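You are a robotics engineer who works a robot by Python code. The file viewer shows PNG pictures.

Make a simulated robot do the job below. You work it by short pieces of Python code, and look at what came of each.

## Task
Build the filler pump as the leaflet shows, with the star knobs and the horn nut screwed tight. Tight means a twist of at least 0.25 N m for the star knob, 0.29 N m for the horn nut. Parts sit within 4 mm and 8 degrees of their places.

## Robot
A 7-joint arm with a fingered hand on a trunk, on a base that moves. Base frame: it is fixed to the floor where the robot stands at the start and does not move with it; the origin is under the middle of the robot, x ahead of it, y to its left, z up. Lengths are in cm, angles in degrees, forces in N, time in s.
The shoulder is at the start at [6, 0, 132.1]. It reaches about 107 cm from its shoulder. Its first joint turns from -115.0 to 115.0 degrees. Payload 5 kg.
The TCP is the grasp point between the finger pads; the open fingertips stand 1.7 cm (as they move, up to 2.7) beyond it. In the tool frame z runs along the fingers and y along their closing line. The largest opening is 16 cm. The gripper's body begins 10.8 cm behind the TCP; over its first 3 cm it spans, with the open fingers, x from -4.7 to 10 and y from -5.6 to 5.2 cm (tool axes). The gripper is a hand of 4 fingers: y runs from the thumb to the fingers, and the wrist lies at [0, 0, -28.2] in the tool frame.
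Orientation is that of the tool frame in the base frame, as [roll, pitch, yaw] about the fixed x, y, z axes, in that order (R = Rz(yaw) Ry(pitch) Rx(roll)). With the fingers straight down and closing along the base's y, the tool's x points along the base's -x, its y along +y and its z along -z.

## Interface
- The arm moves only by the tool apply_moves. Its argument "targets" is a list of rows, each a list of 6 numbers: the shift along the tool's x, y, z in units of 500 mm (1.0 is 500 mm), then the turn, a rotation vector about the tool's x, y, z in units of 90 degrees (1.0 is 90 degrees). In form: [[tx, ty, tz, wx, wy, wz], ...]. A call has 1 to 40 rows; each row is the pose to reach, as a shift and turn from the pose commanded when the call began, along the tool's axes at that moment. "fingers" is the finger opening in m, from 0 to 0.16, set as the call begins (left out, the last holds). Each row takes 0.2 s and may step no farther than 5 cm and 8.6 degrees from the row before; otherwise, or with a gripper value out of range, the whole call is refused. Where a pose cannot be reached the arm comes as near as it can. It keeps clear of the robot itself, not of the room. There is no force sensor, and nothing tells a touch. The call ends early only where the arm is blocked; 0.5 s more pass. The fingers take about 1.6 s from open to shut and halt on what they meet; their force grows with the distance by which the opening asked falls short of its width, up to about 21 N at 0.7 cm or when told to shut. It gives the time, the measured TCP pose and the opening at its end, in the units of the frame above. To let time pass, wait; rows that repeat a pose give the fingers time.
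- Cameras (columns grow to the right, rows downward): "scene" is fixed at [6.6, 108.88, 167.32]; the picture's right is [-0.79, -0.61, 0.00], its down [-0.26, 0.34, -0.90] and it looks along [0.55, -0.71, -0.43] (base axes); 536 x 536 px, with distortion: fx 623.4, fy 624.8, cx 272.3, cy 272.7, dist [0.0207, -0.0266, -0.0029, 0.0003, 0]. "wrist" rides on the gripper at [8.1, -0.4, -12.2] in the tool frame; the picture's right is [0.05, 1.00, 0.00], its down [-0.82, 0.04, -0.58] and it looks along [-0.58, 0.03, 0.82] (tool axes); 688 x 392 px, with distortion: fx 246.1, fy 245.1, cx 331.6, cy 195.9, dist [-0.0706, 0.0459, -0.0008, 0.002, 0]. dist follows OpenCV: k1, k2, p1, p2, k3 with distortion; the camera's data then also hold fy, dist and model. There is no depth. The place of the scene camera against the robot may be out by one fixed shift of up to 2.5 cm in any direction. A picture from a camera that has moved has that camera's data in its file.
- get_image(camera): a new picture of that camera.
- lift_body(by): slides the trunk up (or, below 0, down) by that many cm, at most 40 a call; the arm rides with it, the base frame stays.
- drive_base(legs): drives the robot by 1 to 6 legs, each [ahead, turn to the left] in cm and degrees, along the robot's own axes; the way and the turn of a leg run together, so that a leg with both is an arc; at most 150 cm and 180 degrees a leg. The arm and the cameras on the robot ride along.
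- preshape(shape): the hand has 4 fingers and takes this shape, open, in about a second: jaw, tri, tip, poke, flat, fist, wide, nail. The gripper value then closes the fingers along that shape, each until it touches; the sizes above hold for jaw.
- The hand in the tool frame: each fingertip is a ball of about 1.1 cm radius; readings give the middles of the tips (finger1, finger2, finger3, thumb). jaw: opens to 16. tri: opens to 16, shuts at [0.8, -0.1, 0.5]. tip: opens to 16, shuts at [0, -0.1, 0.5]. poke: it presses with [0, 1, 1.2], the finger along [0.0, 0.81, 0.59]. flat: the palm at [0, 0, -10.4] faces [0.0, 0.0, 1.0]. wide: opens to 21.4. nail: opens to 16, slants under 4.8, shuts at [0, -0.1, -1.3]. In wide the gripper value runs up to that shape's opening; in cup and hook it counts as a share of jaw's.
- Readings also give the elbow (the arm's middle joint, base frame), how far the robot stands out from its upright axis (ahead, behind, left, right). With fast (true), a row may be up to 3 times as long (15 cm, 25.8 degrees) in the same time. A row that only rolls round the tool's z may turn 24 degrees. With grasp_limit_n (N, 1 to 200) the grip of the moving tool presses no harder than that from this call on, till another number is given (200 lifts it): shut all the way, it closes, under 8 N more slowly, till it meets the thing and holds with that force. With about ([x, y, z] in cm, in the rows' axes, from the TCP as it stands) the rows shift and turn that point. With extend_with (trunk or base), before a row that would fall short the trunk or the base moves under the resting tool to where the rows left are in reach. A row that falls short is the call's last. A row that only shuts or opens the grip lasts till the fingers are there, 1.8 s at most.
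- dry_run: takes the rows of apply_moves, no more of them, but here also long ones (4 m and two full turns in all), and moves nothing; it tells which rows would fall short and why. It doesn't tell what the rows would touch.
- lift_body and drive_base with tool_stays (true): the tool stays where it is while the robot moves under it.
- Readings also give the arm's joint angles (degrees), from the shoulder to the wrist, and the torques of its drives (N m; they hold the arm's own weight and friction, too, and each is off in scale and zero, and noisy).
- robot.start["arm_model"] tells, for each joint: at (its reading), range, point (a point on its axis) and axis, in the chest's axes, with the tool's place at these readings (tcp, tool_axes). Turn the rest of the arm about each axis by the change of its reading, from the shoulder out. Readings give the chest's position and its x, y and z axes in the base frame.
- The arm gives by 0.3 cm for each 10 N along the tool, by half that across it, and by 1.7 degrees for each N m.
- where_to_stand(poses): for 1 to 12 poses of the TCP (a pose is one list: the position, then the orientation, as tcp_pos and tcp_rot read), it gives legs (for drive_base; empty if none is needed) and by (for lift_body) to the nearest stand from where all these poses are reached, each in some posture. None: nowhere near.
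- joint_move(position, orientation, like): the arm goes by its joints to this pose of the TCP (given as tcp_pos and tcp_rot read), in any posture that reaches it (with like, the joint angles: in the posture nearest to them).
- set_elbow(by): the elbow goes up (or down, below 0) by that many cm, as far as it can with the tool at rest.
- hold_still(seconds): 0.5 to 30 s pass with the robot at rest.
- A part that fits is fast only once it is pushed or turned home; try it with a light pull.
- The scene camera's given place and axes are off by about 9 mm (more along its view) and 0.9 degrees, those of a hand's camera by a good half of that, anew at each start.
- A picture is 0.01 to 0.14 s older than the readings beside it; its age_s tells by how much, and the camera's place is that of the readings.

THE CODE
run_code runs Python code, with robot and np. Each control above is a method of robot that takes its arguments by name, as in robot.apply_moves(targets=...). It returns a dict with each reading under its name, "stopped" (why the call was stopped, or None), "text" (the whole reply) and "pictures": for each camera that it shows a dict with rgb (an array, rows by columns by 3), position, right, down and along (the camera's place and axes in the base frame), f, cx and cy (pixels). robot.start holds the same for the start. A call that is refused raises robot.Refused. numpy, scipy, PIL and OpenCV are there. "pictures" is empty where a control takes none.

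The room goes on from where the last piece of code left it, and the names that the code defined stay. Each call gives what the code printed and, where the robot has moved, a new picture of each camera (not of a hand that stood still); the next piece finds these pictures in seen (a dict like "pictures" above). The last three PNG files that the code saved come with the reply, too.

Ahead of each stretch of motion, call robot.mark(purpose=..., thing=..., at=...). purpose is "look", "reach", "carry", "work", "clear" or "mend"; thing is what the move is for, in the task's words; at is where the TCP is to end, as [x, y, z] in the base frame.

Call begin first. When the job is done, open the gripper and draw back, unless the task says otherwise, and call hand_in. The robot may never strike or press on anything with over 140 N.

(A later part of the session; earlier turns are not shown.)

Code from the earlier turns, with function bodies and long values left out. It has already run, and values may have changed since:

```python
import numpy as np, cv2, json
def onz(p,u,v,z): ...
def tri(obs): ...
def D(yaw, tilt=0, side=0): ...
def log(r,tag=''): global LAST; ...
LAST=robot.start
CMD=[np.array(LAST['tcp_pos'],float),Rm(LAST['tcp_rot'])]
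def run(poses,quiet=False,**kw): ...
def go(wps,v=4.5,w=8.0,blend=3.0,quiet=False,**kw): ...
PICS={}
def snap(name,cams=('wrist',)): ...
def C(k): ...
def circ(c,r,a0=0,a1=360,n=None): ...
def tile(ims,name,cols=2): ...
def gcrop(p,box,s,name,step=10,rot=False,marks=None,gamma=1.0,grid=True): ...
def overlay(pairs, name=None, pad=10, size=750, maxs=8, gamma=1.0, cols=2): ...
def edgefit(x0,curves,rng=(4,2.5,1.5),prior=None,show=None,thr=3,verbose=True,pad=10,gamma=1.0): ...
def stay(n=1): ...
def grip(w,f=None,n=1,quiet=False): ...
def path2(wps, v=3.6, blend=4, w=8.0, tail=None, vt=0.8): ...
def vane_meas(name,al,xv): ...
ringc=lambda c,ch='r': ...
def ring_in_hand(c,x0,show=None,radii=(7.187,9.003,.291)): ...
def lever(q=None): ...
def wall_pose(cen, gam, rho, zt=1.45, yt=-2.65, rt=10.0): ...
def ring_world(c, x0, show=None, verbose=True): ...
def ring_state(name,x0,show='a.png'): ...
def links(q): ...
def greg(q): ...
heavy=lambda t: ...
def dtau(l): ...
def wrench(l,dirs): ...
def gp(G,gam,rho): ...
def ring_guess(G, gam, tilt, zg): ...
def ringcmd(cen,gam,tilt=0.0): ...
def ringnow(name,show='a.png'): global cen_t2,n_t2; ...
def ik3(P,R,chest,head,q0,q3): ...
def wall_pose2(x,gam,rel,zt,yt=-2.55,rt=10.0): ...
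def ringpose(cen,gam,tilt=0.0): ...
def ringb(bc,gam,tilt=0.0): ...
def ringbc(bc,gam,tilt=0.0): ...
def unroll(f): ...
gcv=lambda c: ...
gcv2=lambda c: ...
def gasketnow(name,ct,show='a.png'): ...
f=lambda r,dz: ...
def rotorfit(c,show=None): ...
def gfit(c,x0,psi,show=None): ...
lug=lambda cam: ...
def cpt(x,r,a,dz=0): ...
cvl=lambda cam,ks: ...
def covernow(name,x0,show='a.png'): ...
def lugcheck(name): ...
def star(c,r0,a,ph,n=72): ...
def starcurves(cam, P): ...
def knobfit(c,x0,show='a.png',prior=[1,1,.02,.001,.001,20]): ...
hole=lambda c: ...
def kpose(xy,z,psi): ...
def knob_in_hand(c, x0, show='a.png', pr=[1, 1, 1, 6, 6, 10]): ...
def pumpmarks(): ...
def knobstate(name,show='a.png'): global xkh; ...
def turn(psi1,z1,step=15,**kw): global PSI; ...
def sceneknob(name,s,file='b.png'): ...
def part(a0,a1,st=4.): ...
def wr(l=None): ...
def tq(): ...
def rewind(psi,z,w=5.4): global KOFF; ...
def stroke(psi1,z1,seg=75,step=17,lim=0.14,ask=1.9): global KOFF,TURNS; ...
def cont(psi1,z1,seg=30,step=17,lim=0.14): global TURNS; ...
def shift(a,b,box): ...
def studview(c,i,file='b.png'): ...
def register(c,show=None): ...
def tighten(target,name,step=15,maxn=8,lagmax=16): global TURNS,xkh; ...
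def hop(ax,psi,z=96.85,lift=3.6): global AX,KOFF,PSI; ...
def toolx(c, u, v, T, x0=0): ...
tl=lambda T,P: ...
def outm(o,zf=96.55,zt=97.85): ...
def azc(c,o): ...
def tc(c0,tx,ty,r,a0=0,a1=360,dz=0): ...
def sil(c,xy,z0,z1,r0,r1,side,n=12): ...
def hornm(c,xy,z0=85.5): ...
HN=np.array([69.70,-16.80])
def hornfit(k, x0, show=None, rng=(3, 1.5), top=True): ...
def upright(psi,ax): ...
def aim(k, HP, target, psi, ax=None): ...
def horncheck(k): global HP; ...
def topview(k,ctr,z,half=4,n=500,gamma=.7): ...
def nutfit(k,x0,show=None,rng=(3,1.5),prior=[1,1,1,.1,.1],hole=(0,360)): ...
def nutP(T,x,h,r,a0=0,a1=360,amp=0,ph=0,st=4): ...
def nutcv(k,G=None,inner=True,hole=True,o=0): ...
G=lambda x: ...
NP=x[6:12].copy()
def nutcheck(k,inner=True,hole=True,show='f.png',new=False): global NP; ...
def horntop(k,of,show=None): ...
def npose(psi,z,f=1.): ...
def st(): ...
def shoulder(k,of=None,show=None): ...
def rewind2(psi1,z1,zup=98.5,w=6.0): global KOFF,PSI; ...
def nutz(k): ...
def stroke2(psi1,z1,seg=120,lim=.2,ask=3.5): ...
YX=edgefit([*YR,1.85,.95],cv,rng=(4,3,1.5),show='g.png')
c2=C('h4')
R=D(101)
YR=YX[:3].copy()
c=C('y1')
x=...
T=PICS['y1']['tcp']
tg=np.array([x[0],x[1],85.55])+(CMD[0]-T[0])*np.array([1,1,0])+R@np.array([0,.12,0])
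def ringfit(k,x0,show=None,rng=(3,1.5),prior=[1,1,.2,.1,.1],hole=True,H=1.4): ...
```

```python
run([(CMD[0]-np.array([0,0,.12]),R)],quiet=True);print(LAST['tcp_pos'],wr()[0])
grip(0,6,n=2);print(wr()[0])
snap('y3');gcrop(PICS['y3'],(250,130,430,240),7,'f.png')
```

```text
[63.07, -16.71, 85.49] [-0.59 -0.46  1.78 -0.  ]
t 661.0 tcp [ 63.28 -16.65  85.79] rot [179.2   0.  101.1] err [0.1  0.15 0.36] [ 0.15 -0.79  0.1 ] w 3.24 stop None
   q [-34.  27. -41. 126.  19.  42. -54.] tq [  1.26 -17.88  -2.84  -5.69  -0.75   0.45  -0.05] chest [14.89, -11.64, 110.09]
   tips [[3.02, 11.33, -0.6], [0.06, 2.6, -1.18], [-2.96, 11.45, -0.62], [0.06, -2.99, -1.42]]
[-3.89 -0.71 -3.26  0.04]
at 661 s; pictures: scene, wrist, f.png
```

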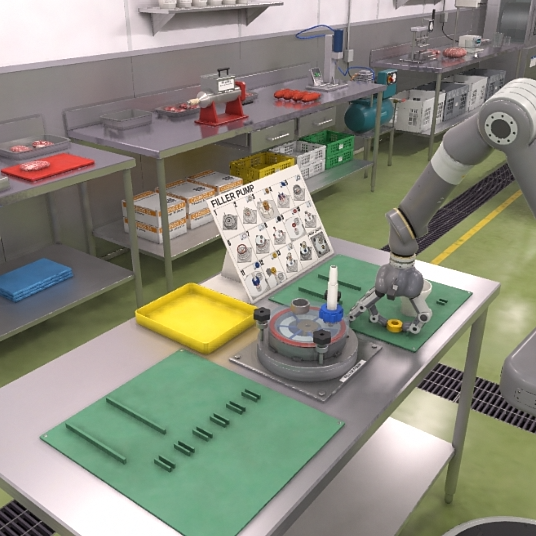

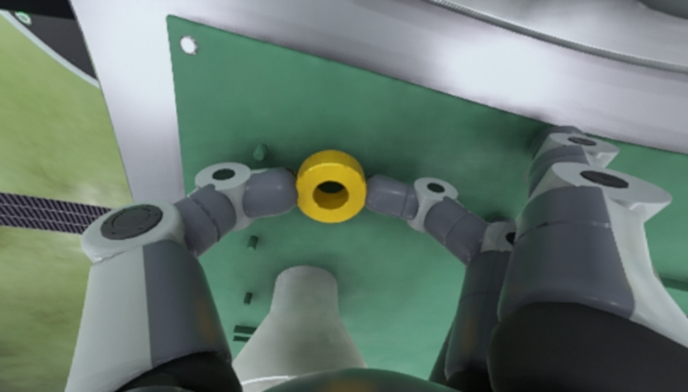

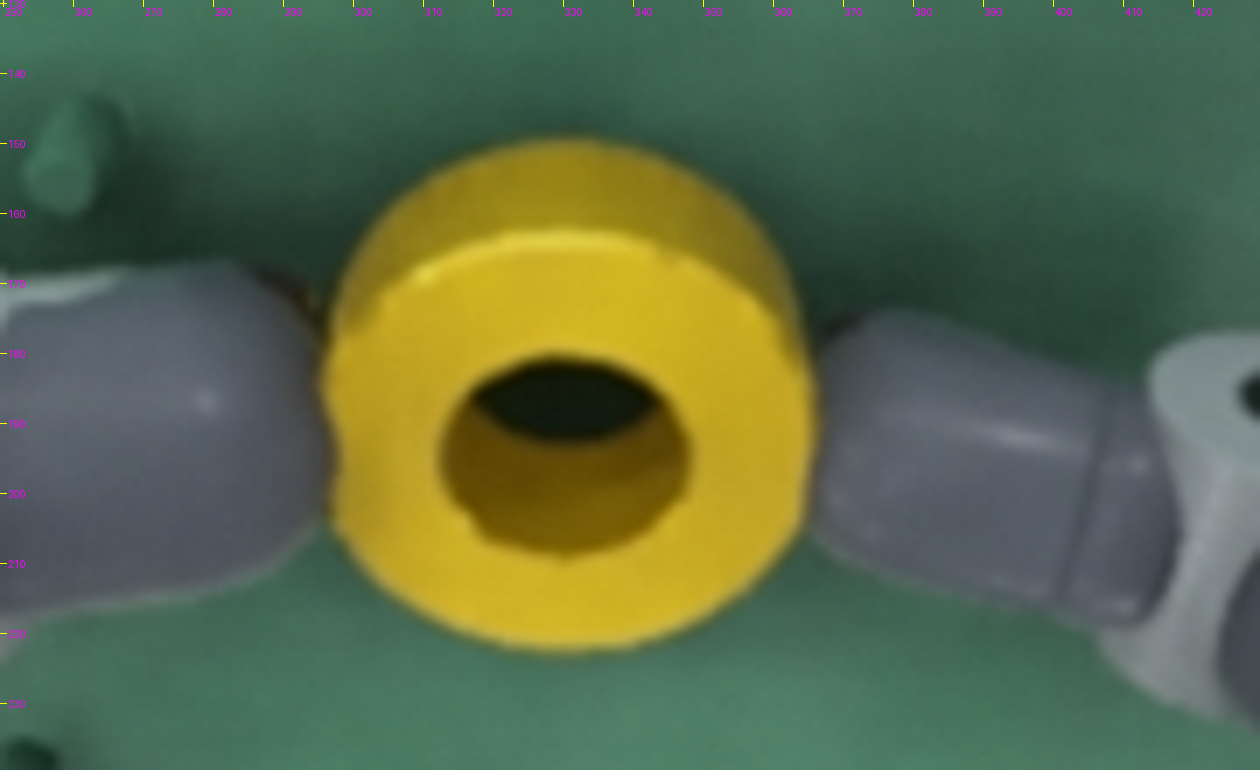

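```python
robot.mark(purpose='carry',thing='yellow ring',at=[70.4,2.1,104.2])
p=CMD[0].copy()
run([(p+np.array([0,0,d]),R) for d in (.6,1.3,2.1,2.9)]);print(LAST['fingertips'],wr()[0])
snap('y4');gcrop(PICS['y4'],(250,130,430,240),7,'g.png')
def ringfit(k,x0,show=None,rng=(3,1.5),prior=[1,1,.2,.1,.1],hole=True,H=1.5):
    c=C(k);T=PICS[k]['tcp']
    cv=[(c,lambda x:nutP(T,x,0,1.92,-55,55),'r',-1),(c,lambda x:nutP(T,x,0,1.92,140,220),'yel',-1),(c,lambda x:nutP(T,x,-H,1.92,-55,55),'yel',-1)]
    if hole: cv+=[(c,lambda x:nutP(T,x,0,.93,100,260),'r',1),(c,lambda x:nutP(T,x,0,.93,-80,80),'yel',1),(c,lambda x:nutP(T,x,-H,.93,150,210),'yel',1)]
    return edgefit(x0,cv,prior=prior,rng=rng,show=show)
for k in ['y2','y3','y4']: YP=ringfit(k,[0.05,-.1,-1.5,0,0],'f.png',rng=(4,2,1.5))
```

```text
t 662.3 tcp [ 63.17 -16.76  88.44] rot [-180.     0.   100.9] err [-0.01  0.04  0.11] [-0.   0.  -0.1] w 3.23 stop None
   q [-38.  24. -45. 125.  14.  47. -53.] tq [  0.31 -18.83  -3.1   -9.92  -0.39  -0.03   0.02] chest [14.9, -11.63, 110.07]
[[3.03, 9.59, 0.39], [0.06, 2.6, -1.18], [-3.01, 9.66, 0.41], [0.06, -2.99, -1.42]] [ 0.03  0.11  1.64 -0.02]
fit [0.05, -0.08, -1.494, -0.007, -0.008] n [26, 20, 27, 40, 0, 0] med 0.18
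fit [0.037, -0.169, -1.684, 0.004, 0.006] n [25, 20, 27, 40, 0, 1] med 0.16
fit [0.077, -0.15, -1.688, -0.002, 0.008] n [25, 20, 27, 40, 18, 15] med 0.2
at 662 s; pictures: scene, wrist, g.png, f.png
```

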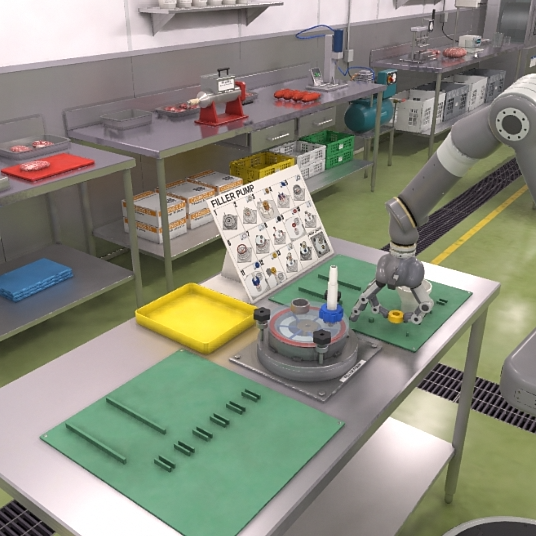

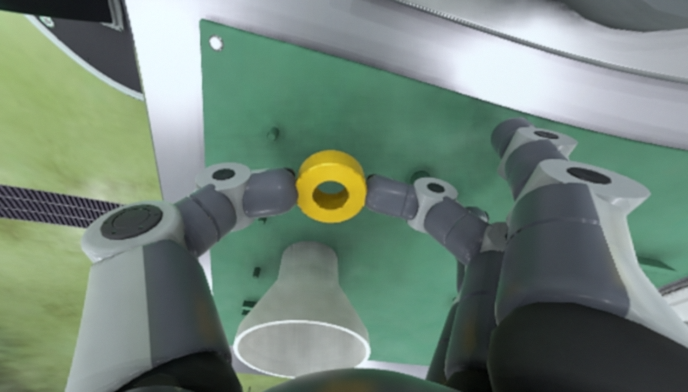

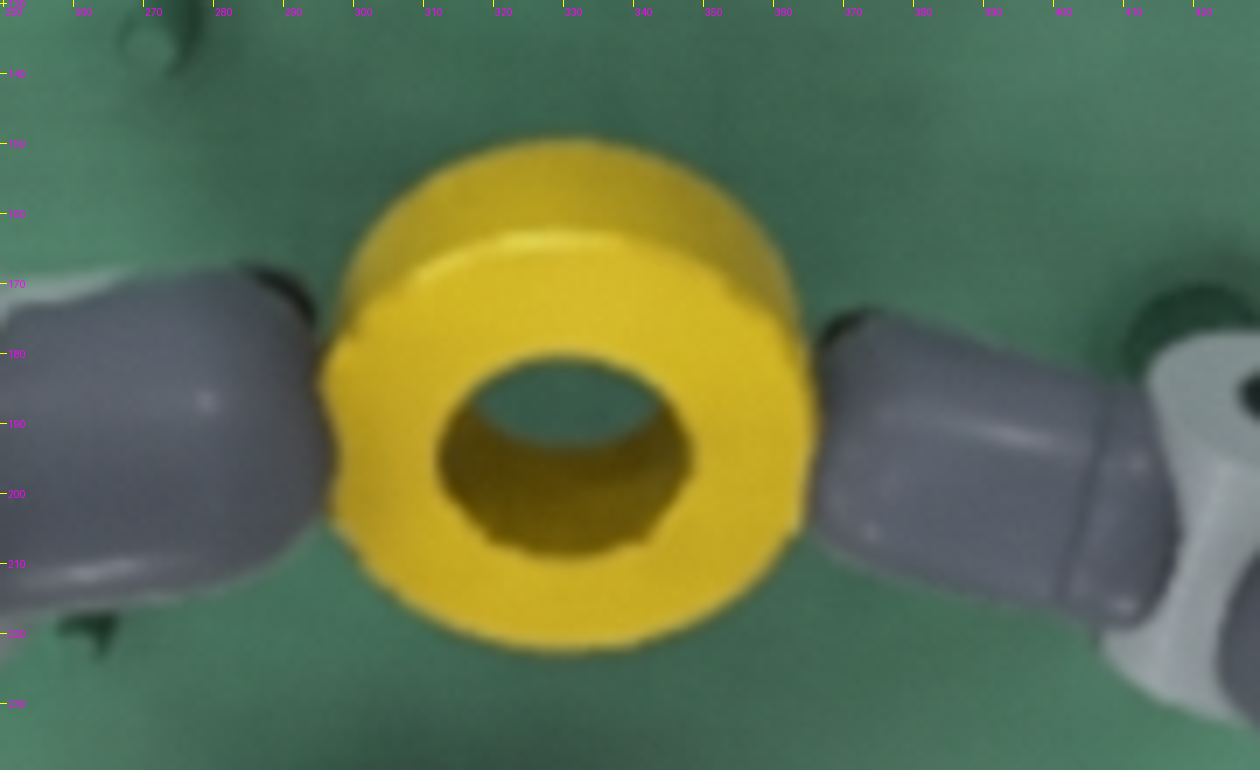

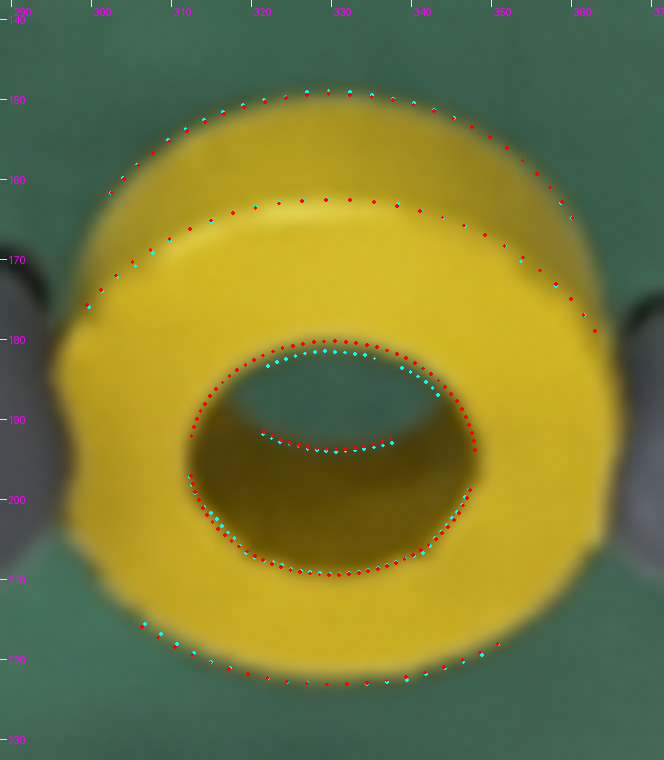

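```python
of=register(C('u20'));HT=horntop('u20',of)-of;print(HT)
YP[2]=-1.55;YP[0]=0.0
R=D(55);tg=np.array([HT[0],HT[1],109.0])-R@np.array([YP[0],YP[1],0])+[.05,-.05,0]
run(path2([([*CMD[0][:2],101],D(101)),([66.5,-8,111.2],D(80)),(tg+np.array([0,0,1.6]),R),(tg,R)],v=3.2,blend=5,vt=.8))
print(LAST['fingertips'])
snap('y5',('wrist','scene'));gcrop(PICS['y5'],(270,70,400,240),6,'g.png')
YP=ringfit('y5',YP,'f.png',prior=[1,1,.05,.1,.1],hole=False);of=register(C('y5'));T=PICS['y5']['tcp']
print('ring bottom',tl(T,YP[:3]+1.5*np.array([YP[3],YP[4],1])),'horn',HT+of)
```

```text
fit [0.067, -0.044, -0.044] n [41, 47, 50, 61] med 0.24
fit [70.5, 1.795, 107.22] n [72] med 0.05
[ 70.43   1.84 107.26]
t 666.0 tcp [ 70.53   1.8  108.95] rot [180.   -0.1  54.9] err [-0.08  0.1  -0.05] [ 0.08 -0.06 -0.1 ] w 3.23 stop None
   q [-62.  20. -53.  96.  -8.  86.  12.] tq [  0.34 -19.48  -4.1  -13.2   -0.31  -0.23   0.02] chest [14.95, -11.72, 110.04]
[[2.98, 9.49, 0.37], [0.06, 2.6, -1.18], [-2.96, 9.49, 0.5], [0.06, -2.99, -1.42]]
fit [-0.084, -0.088, -1.319, -0.027, 0.03] n [26, 20, 27] med 0.14
fit [0.041, -0.011, -0.063] n [41, 36, 37, 51] med 0.27
ring bottom [[ 70.42   1.72 108.77]] horn [ 70.47   1.83 107.2 ]
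at 666 s; pictures: scene, wrist, g.png, f.png
```

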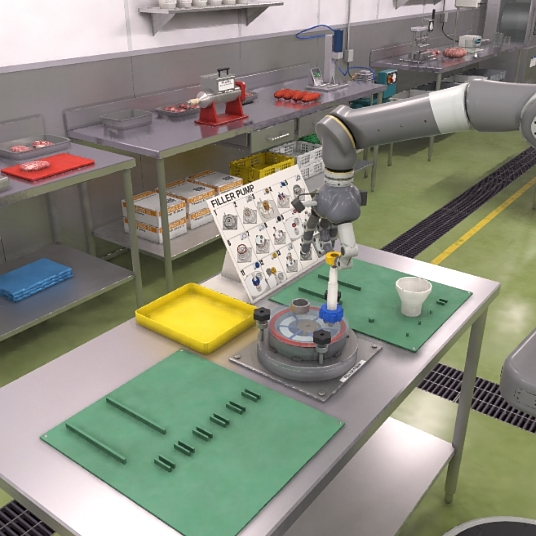

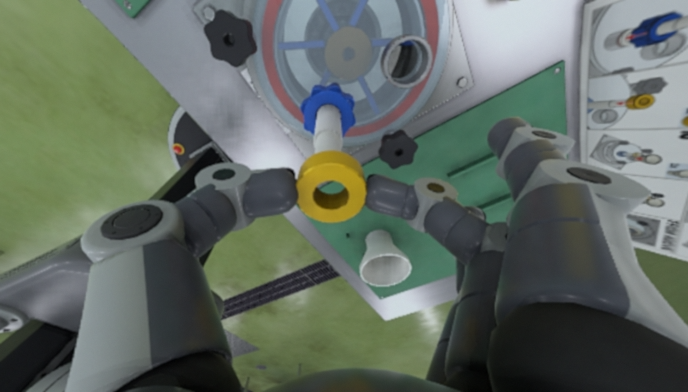

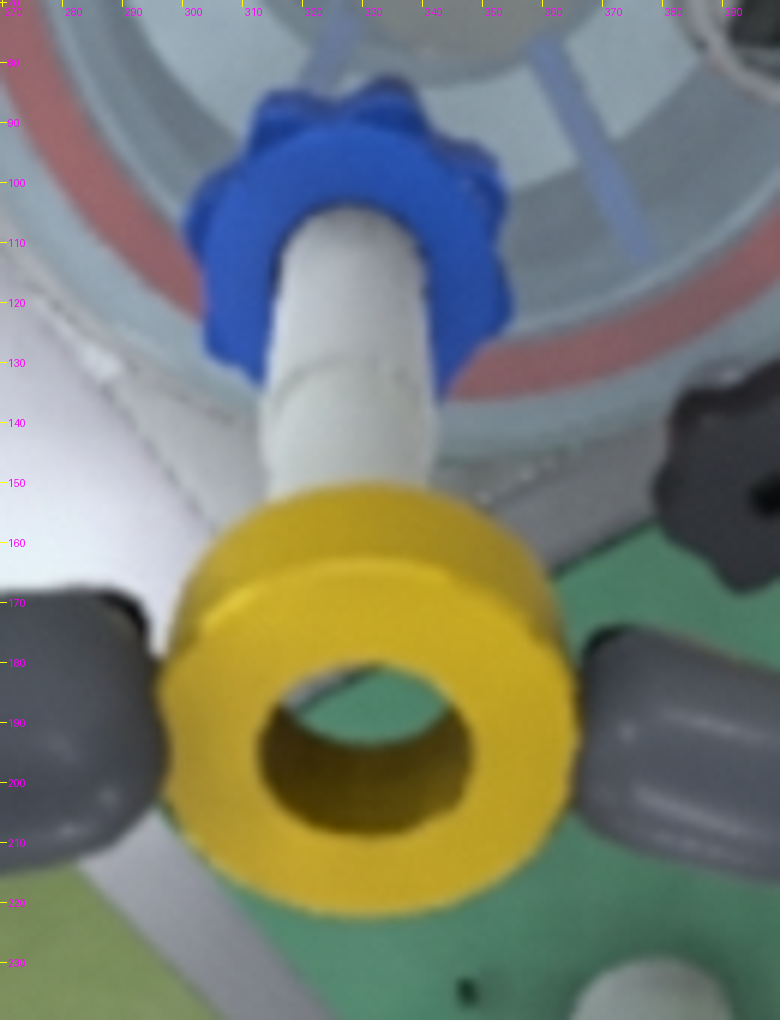

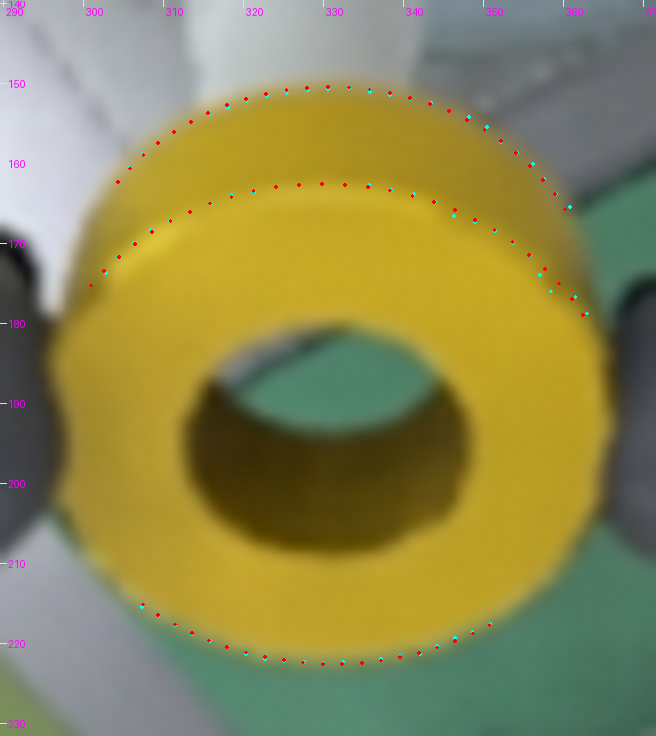

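```python
c=C('u20');o2=register(c)
y=edgefit([70.4,2.1,.57],[(c,lambda y:circ([y[0],y[1],107.87+o2[2]],y[2]),'lum',1)],rng=(4,2,1.5));HT=np.array([y[0]-o2[0],y[1]-o2[1],107.87]);print(HT)
c=C('y5');T=PICS['y5']['tcp']
YP=ringfit('y5',[0,-.15,-1.5,0,0],None,prior=[1,1,.005,.1,.1],hole=False)
y=edgefit(HT[:2]+of[:2],[(c,lambda y,s=s:sil(c,y,104.3,105.6,.95,.95,s),'lum',0) for s in (1,-1)]+[(c,lambda y:circ([*y,103.93+of[2]],1.0,55-45,55+45),'lum',2)],rng=(3,1.5),thr=1,show='f.png')
print('ring bottom',tl(T,YP[:3]+1.5*np.array([YP[3],YP[4],1])),'horn',HT+of,y)
```

```text
fit [0.067, -0.044, -0.044] n [41, 47, 50, 61] med 0.24
fit [70.414, 2.066, 0.573] n [72] med 0.1
[ 70.35   2.11 107.87]
fit [-0.082, -0.087, -1.322, -0.026, 0.029] n [26, 20, 27] med 0.13
fit [70.406, 2.117] n [10, 9, 17] med 0.26
ring bottom [[ 70.43   1.73 108.77]] horn [ 70.39   2.1  107.81] [70.41  2.12]
at 666 s; pictures: f.png
```

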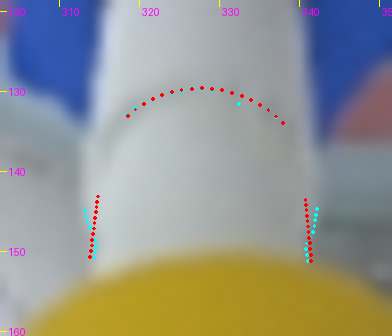

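```python
def ringfit2(k,x0,show=None,z=-1.5):
    c=C(k);T=PICS[k]['tcp'];X=lambda x:np.array([x[0],x[1],z,x[2],x[3]])
    cv=[(c,lambda x:nutP(T,X(x),0,x[4],-55,55),'r',-1),(c,lambda x:nutP(T,X(x),0,x[4],140,220),'yel',-1),(c,lambda x:nutP(T,X(x),-1.5,x[4],-55,55),'yel',-1)]
    return edgefit(x0,cv,rng=(3,1.5),show=show)
x=ringfit2('y5',[0,-.13,0,0,1.92])
rb=tl(T,[x[0]+1.0*x[2],x[1]+1.0*x[3],0])[0];d=np.array([70.40,2.11,0])-rb*[1,1,0];print(rb,d)
p=CMD[0]+d
run([(np.array([p[0],p[1],z]),R) for z in (108.7,108.3,107.8,107.2,106.6)]);print(wr()[0],LAST['fingertips'])
snap('y6');gcrop(PICS['y6'],(270,110,400,240),7,'g.png')
```

```text
fit [0.045, -0.096, -0.032, 0.029, 1.883] n [26, 20, 27] med 0.16
[ 70.48   1.85 108.95] [-0.08  0.26  0.  ]
t 667.4 tcp [ 70.42   2.03 106.64] rot [180.   -0.1  54.9] err [-0.1   0.07  0.04] [ 0.08 -0.06 -0.1 ] w 3.23 stop None
   q [-62.  22. -52.  98.  -6.  82.  12.] tq [ -0.05 -20.63  -4.06 -12.7   -0.36  -0.2    0.03] chest [14.96, -11.71, 110.04]
[-0.48  0.04  0.04 -0.03] [[2.98, 9.49, 0.37], [0.06, 2.6, -1.18], [-2.96, 9.49, 0.5], [0.06, -2.99, -1.42]]
at 667 s; pictures: scene, wrist, g.png
```

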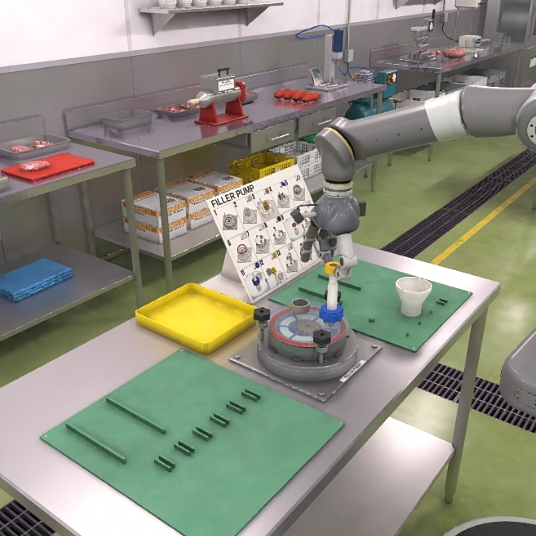

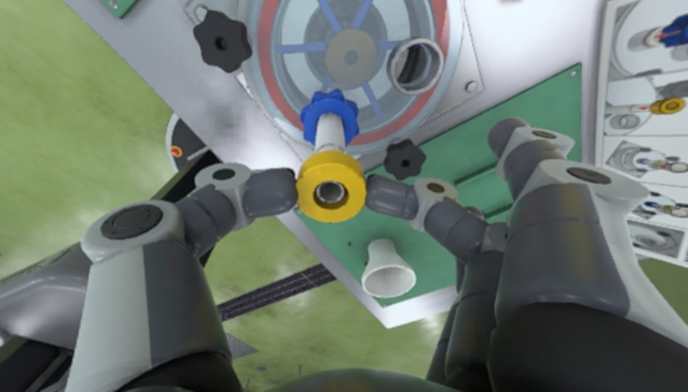

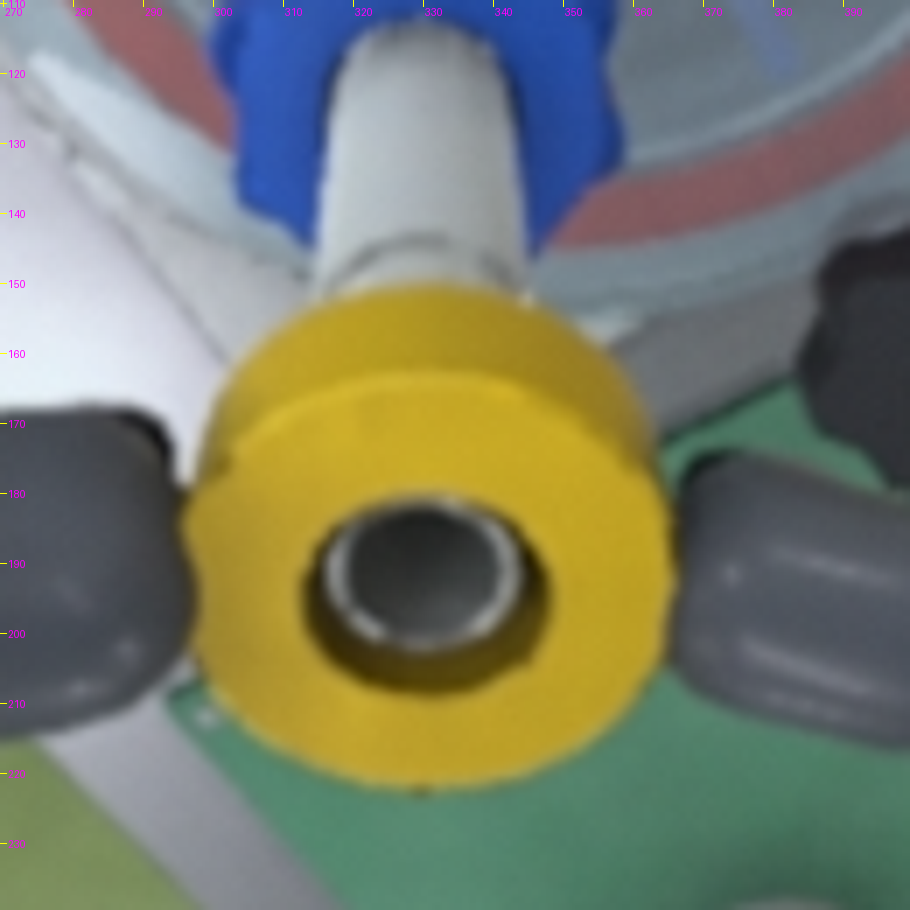

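```python
p=CMD[0].copy()
run([(np.array([p[0],p[1],z]),R) for z in (106.1,105.6,105.1,104.6)]);print(wr()[0],LAST['fingertips'])
snap('y7');x=ringfit2('y7',x)
gcrop(PICS['y7'],(270,110,400,250),7,'g.png')
```

```text
t 668.6 tcp [ 70.39   2.17 104.71] rot [179.9  -0.1  54.9] err [-0.13  0.21  0.11] [ 0.02 -0.14 -0.1 ] w 3.23 stop None
   q [-61.  23. -51. 100.  -3.  79.  13.] tq [  0.07 -20.7   -3.56 -12.43  -0.12  -0.18   0.04] chest [14.95, -11.72, 110.04]
[-0.16  0.8  -0.4  -0.05] [[2.98, 9.49, 0.37], [0.06, 2.6, -1.18], [-2.96, 9.49, 0.5], [0.06, -2.99, -1.42]]
fit [-0.02, -0.042, -0.043, 0.016, 1.896] n [26, 8, 27] med 0.18
at 669 s; pictures: scene, wrist, g.png
```

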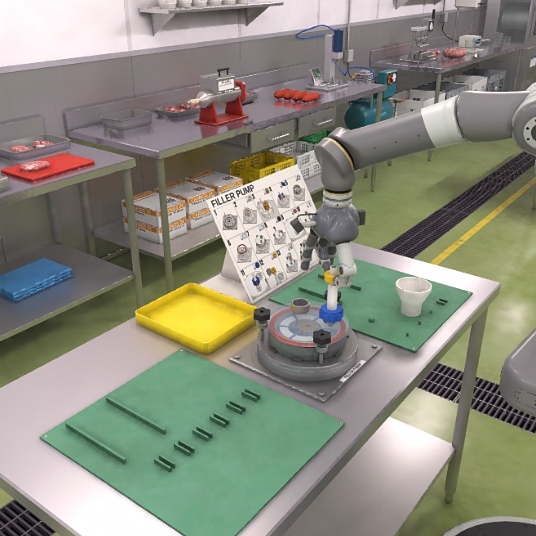

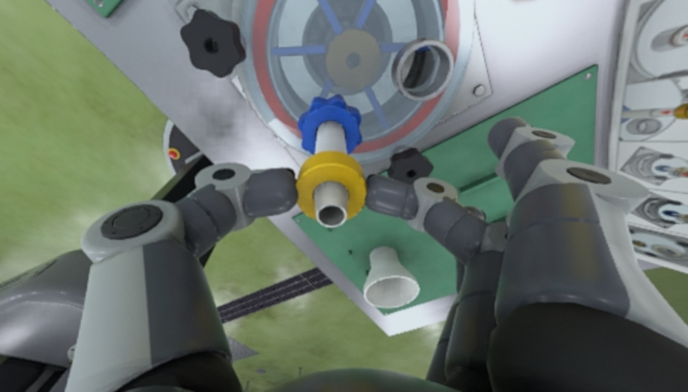

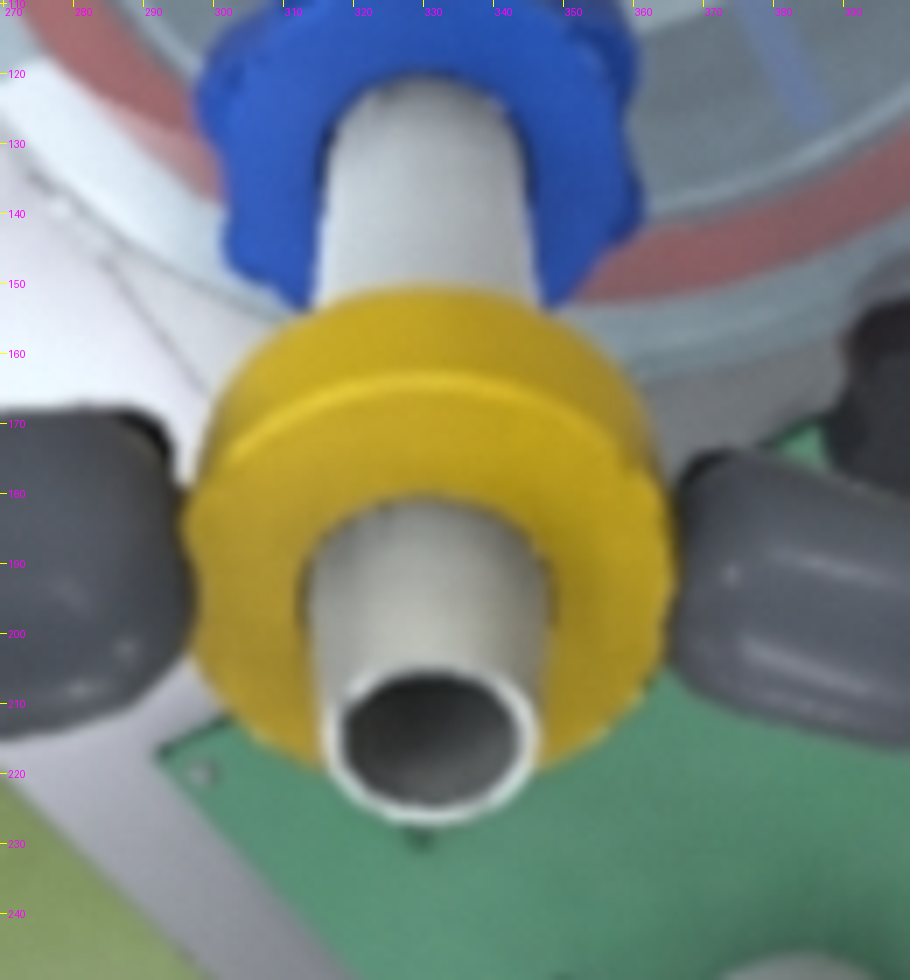

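```python
robot.mark(purpose='work',thing='yellow ring (press home)',at=[70.4,2.1,103.9])
run([(np.array([p[0]+.03,p[1]-.04,z]),R) for z in (104.25,103.95,103.7)]);print(wr()[0],LAST['fingertips'])
def ringstate(k,new=True):
    if new: snap(k)
    c=C(k);T=PICS[k]['tcp'];o=register(c)
    ht=edgefit([70.4,2.1,.58],[(c,lambda y:circ([y[0],y[1],107.87+o[2]],y[2]),'lum',1)],rng=(4,2,1.5))
    a=azc(c,np.array([70.4,2.1,100]))
    z=edgefit([T[0][2]+1.5 if T[0][2]<106 else 105.45],[(c,lambda z:circ([ht[0],ht[1],z[0]],1.9,a-55,a+55),'r',-1),(c,lambda z:circ([ht[0],ht[1],z[0]-1.5],1.9,a-55,a+55),'yel',-1)],rng=(5,3,1.5),show='f.png')
    print('ring bottom z',(z[0]-1.5-o[2]).round(2),'tcp',(T[0][2]-o[2]).round(2),'F',wr()[0])
ringstate('y7',False);ringstate('y8')
gcrop(PICS['y8'],(270,110,400,250),7,'g.png')
```

```text
t 669.4 tcp [ 70.56   2.02 103.88] rot [180.   -0.1  54.9] err [0.01 0.1  0.18] [ 0.08 -0.06 -0.1 ] w 3.24 stop None
   q [-61.  23. -51. 100.  -2.  78.  13.] tq [  1.26 -19.66  -4.07 -11.82  -0.62  -0.44  -0.01] chest [14.93, -11.71, 110.05]
[ 0.53 -0.95 -2.17  0.  ] [[2.98, 9.49, 0.37], [0.06, 2.6, -1.18], [-2.96, 9.49, 0.5], [0.06, -2.99, -1.42]]
fit [0.009, 0.074, 0.06] n [40, 32, 37, 52] med 0.3
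fit [70.365, 2.199, 0.594] n [72] med 0.08
fit [106.228] n [21, 22] med 0.53
ring bottom z 104.67 tcp 104.65 F [ 0.53 -0.95 -2.17  0.  ]
fit [0.087, -0.002, 0.077] n [39, 32, 35, 52] med 0.34
fit [70.458, 2.125, 0.595] n [72] med 0.09
fit [105.502] n [22, 22] med 0.42
ring bottom z 103.92 tcp 103.8 F [ 0.53 -0.95 -2.17  0.  ]
at 669 s; pictures: scene, wrist, f.png, g.png
```

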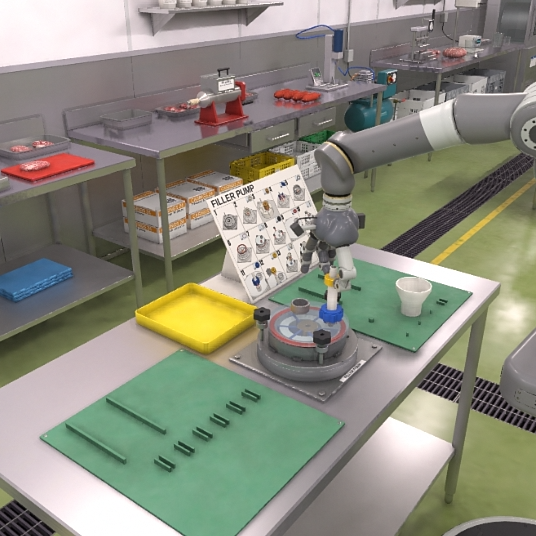

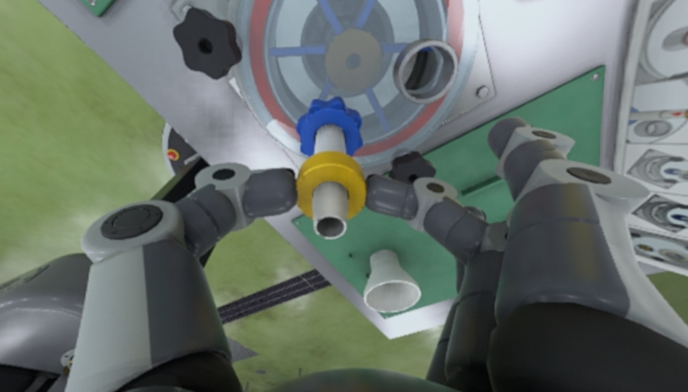

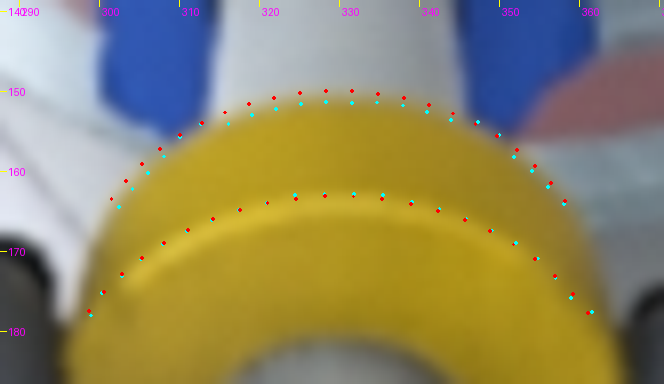

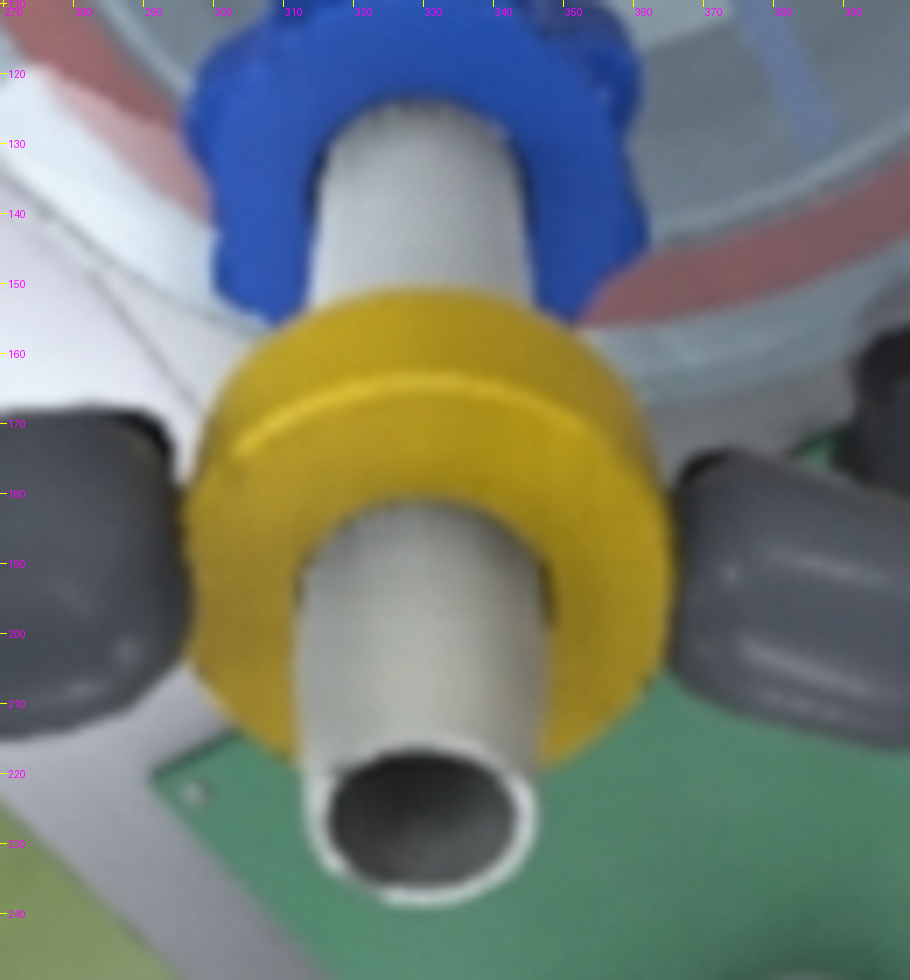

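```python
p=CMD[0].copy()
run([(p-np.array([0,0,d]),R) for d in (.15,.35,.55)],fingers=0.0,grasp_limit_n=15);print(wr()[0],LAST['fingertips'])
ringstate('y9');gcrop(PICS['y9'],(270,110,400,250),7,'g.png')
```

```text
t 670.2 tcp [ 70.6    2.11 103.75] rot [179.7  -0.3  55. ] err [0.05 0.19 0.6 ] [ 0.07 -0.42 -0.  ] w 3.2 stop None
   q [-62.  24. -52. 101.  -1.  77.  12.] tq [  0.64 -17.82  -2.98  -9.68  -0.01  -0.39  -0.01] chest [14.93, -11.72, 110.11]
[ 0.76  0.78 -8.17 -0.  ] [[3.0, 9.62, 0.43], [0.0, 2.47, -1.31], [-3.01, 9.63, 0.44], [-0.02, -2.95, -1.45]]
fit [0.159, 0.025, 0.107] n [37, 32, 37, 52] med 0.34
fit [70.516, 2.123, 0.597] n [72] med 0.09
fit [105.5] n [19, 22] med 0.33
ring bottom z 103.89 tcp 103.64 F [ 0.76  0.78 -8.17 -0.  ]
at 670 s; pictures: scene, wrist, f.png, g.png
```

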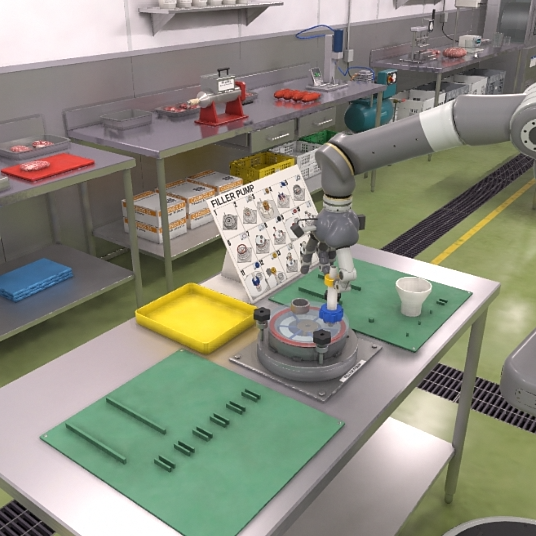

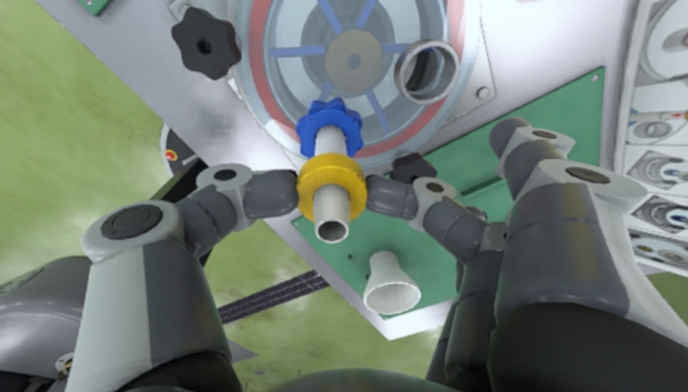

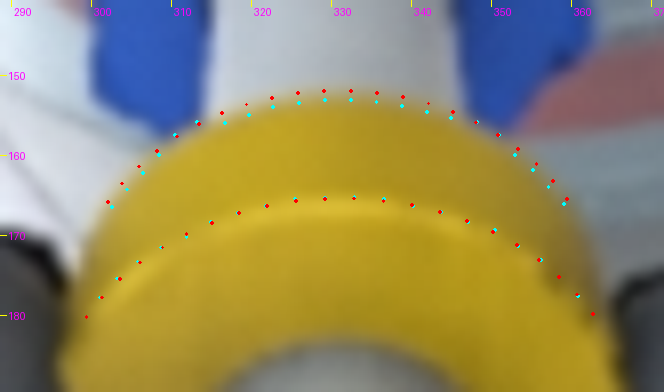

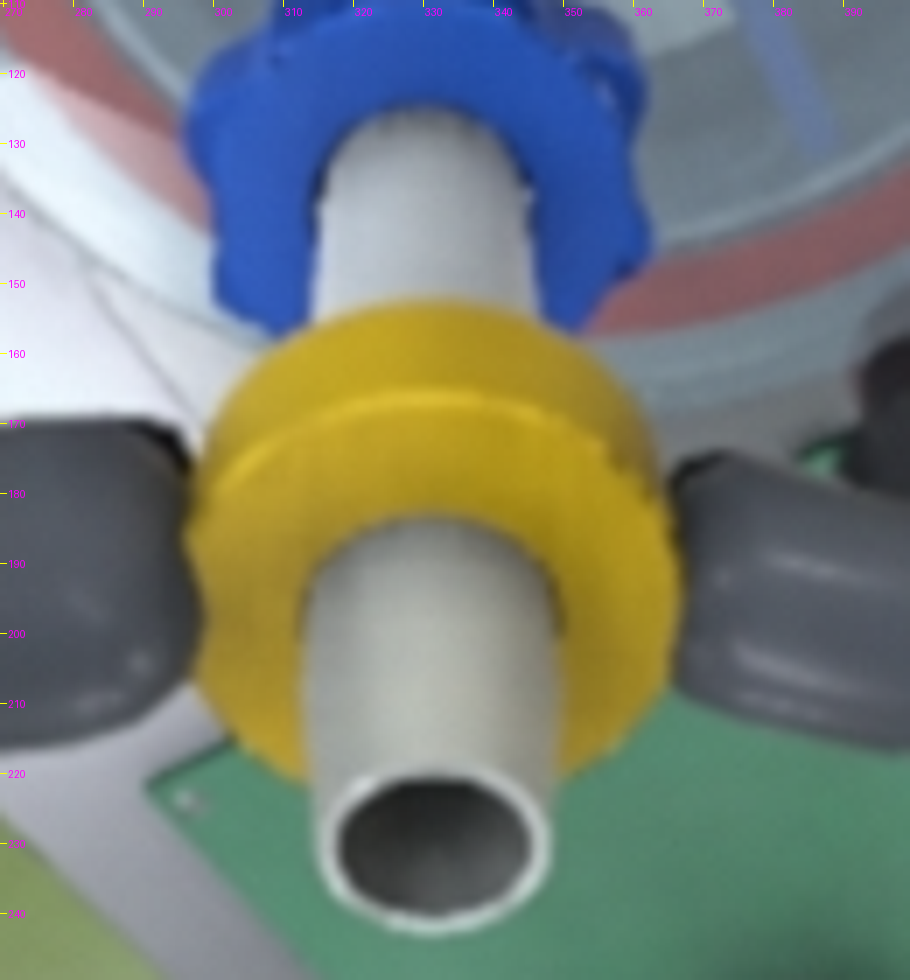

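```python
ims=[]
for k in ['u8','u7','h2','s11']:
    c=C(k)
    if k in('u8','u7'): o=register(c);xy=HT[:2]+o[:2];zt=107.87+o[2]
    else:
        zt=96.55;xy=edgefit([*HN,.59],[(c,lambda y:circ([y[0],y[1],zt],y[2]),'lum',1)],rng=(4,2,1.5))[:2]
    a=azc(c,np.array([*xy,0]))
    L=[(circ([*xy,zt-3.97],1.09,a-110,a+110,n=16),(255,0,0)),(circ([*xy,zt-3.97],.9,a-100,a+100,n=14),(0,255,255)),(circ([*xy,zt],.59,n=14),(0,255,0))]
    ims.append((c,L))
overlay(ims,'f.png',gamma=1.6)
```

```text
fit [0.036, -0.048, 0.109] n [35, 39, 27, 22] med 0.33
fit [0.037, -0.006, 0.002] n [38, 39, 25, 19] med 0.27
fit [69.722, -16.817, 0.603] n [72] med 0.1
fit [69.737, -16.816, 0.59] n [59] med 0.1
at 670 s; pictures: f.png
```

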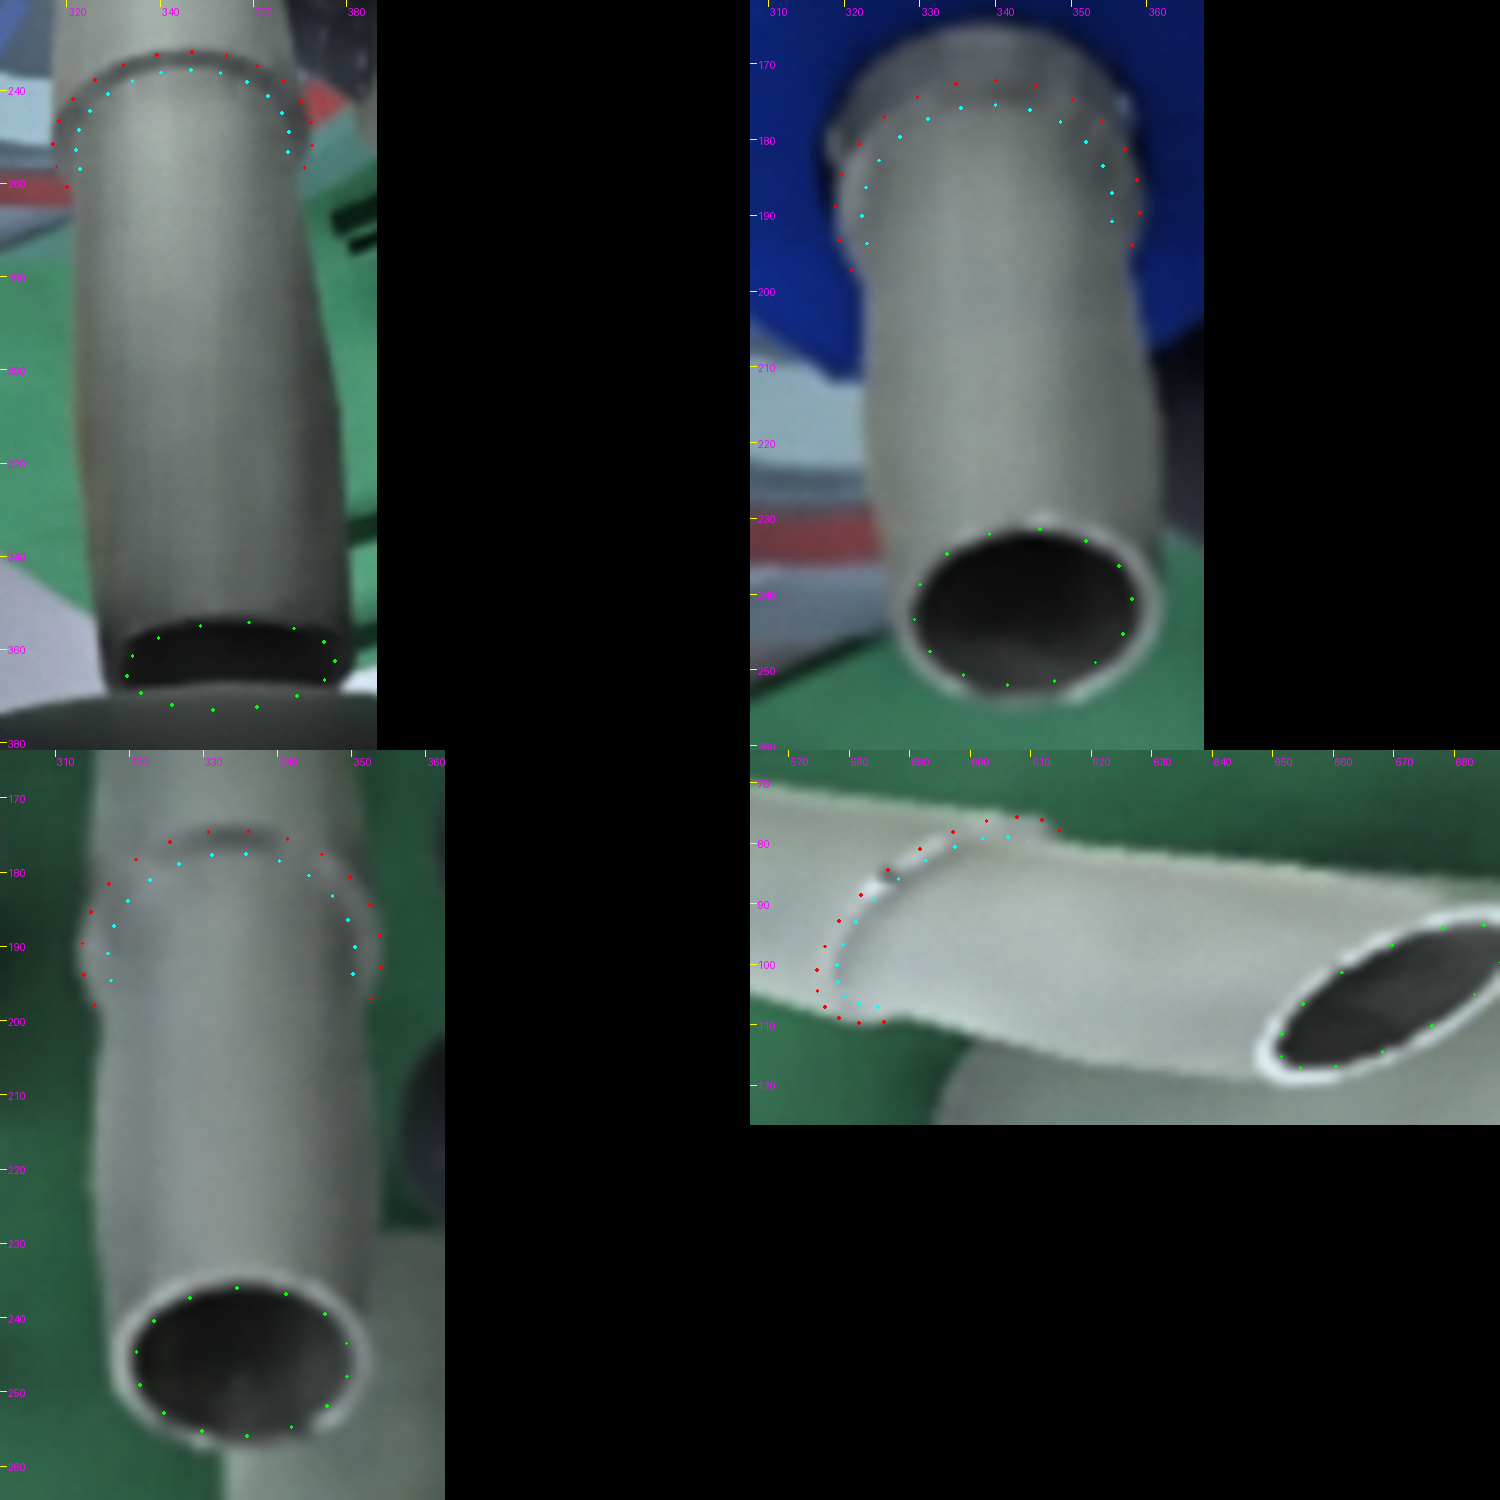

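```python
robot.mark(purpose='clear',thing='yellow ring',at=[70.5,2,111.5])
run([(CMD[0]+np.array([0,0,.5]),R)],quiet=True,fingers=0.047,grasp_limit_n=200)
run(stay(1),quiet=True,fingers=0.047) if LAST['gripper_width']<4.2 else None
print(LAST['gripper_width'],LAST['fingertips'])
go([([70.45,2.0,111.6],R)],v=3.2,blend=2.5,quiet=True)
snap('y10',('wrist','scene'))
FN=np.array([63.75,-27.35,93.54])
robot.mark(purpose='reach',thing='funnel',at=[63.75,-27.35,92.8])
log(robot.preshape(shape='jaw'))
R=D(0)
run(path2([([67.5,-12,111.6],D(28)),([*FN[:2],104],R),([*FN[:2],99.5],R),([*FN[:2],97.6],R)],v=4.0,blend=4,vt=1.0),fingers=0.115)
print(LAST['fingertips'])
snap('f1',('wrist','scene'))
gcrop(PICS['y10'],(280,60,390,180),7,'g.png');gcrop(PICS['f1'],(230,60,440,240),5,'f.png',gamma=1.5)
```

```text
4.76 [[2.98, 12.25, -1.28], [-0.02, 3.4, -1.12], [-2.94, 12.0, -1.09], [0.04, -3.57, -1.42]]
t 676.9 tcp [ 63.67 -27.37  97.65] rot [179.8   0.1   0.1] err [-0.08 -0.02  0.05] [-0.2  0.1  0.1] w 11.26 stop None
   q [-40.  24. -65. 116.   8.  66.  30.] tq [  0.43 -16.92  -4.71 -11.13  -0.36  -0.2    0.02] chest [14.97, -11.59, 109.91]
[[3.02, 6.78, 0.6], [0.02, 6.76, 0.6], [-3.02, 6.8, 0.69], [-0.04, -6.97, 0.36]]
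at 677 s; pictures: scene, wrist, g.png, f.png
```

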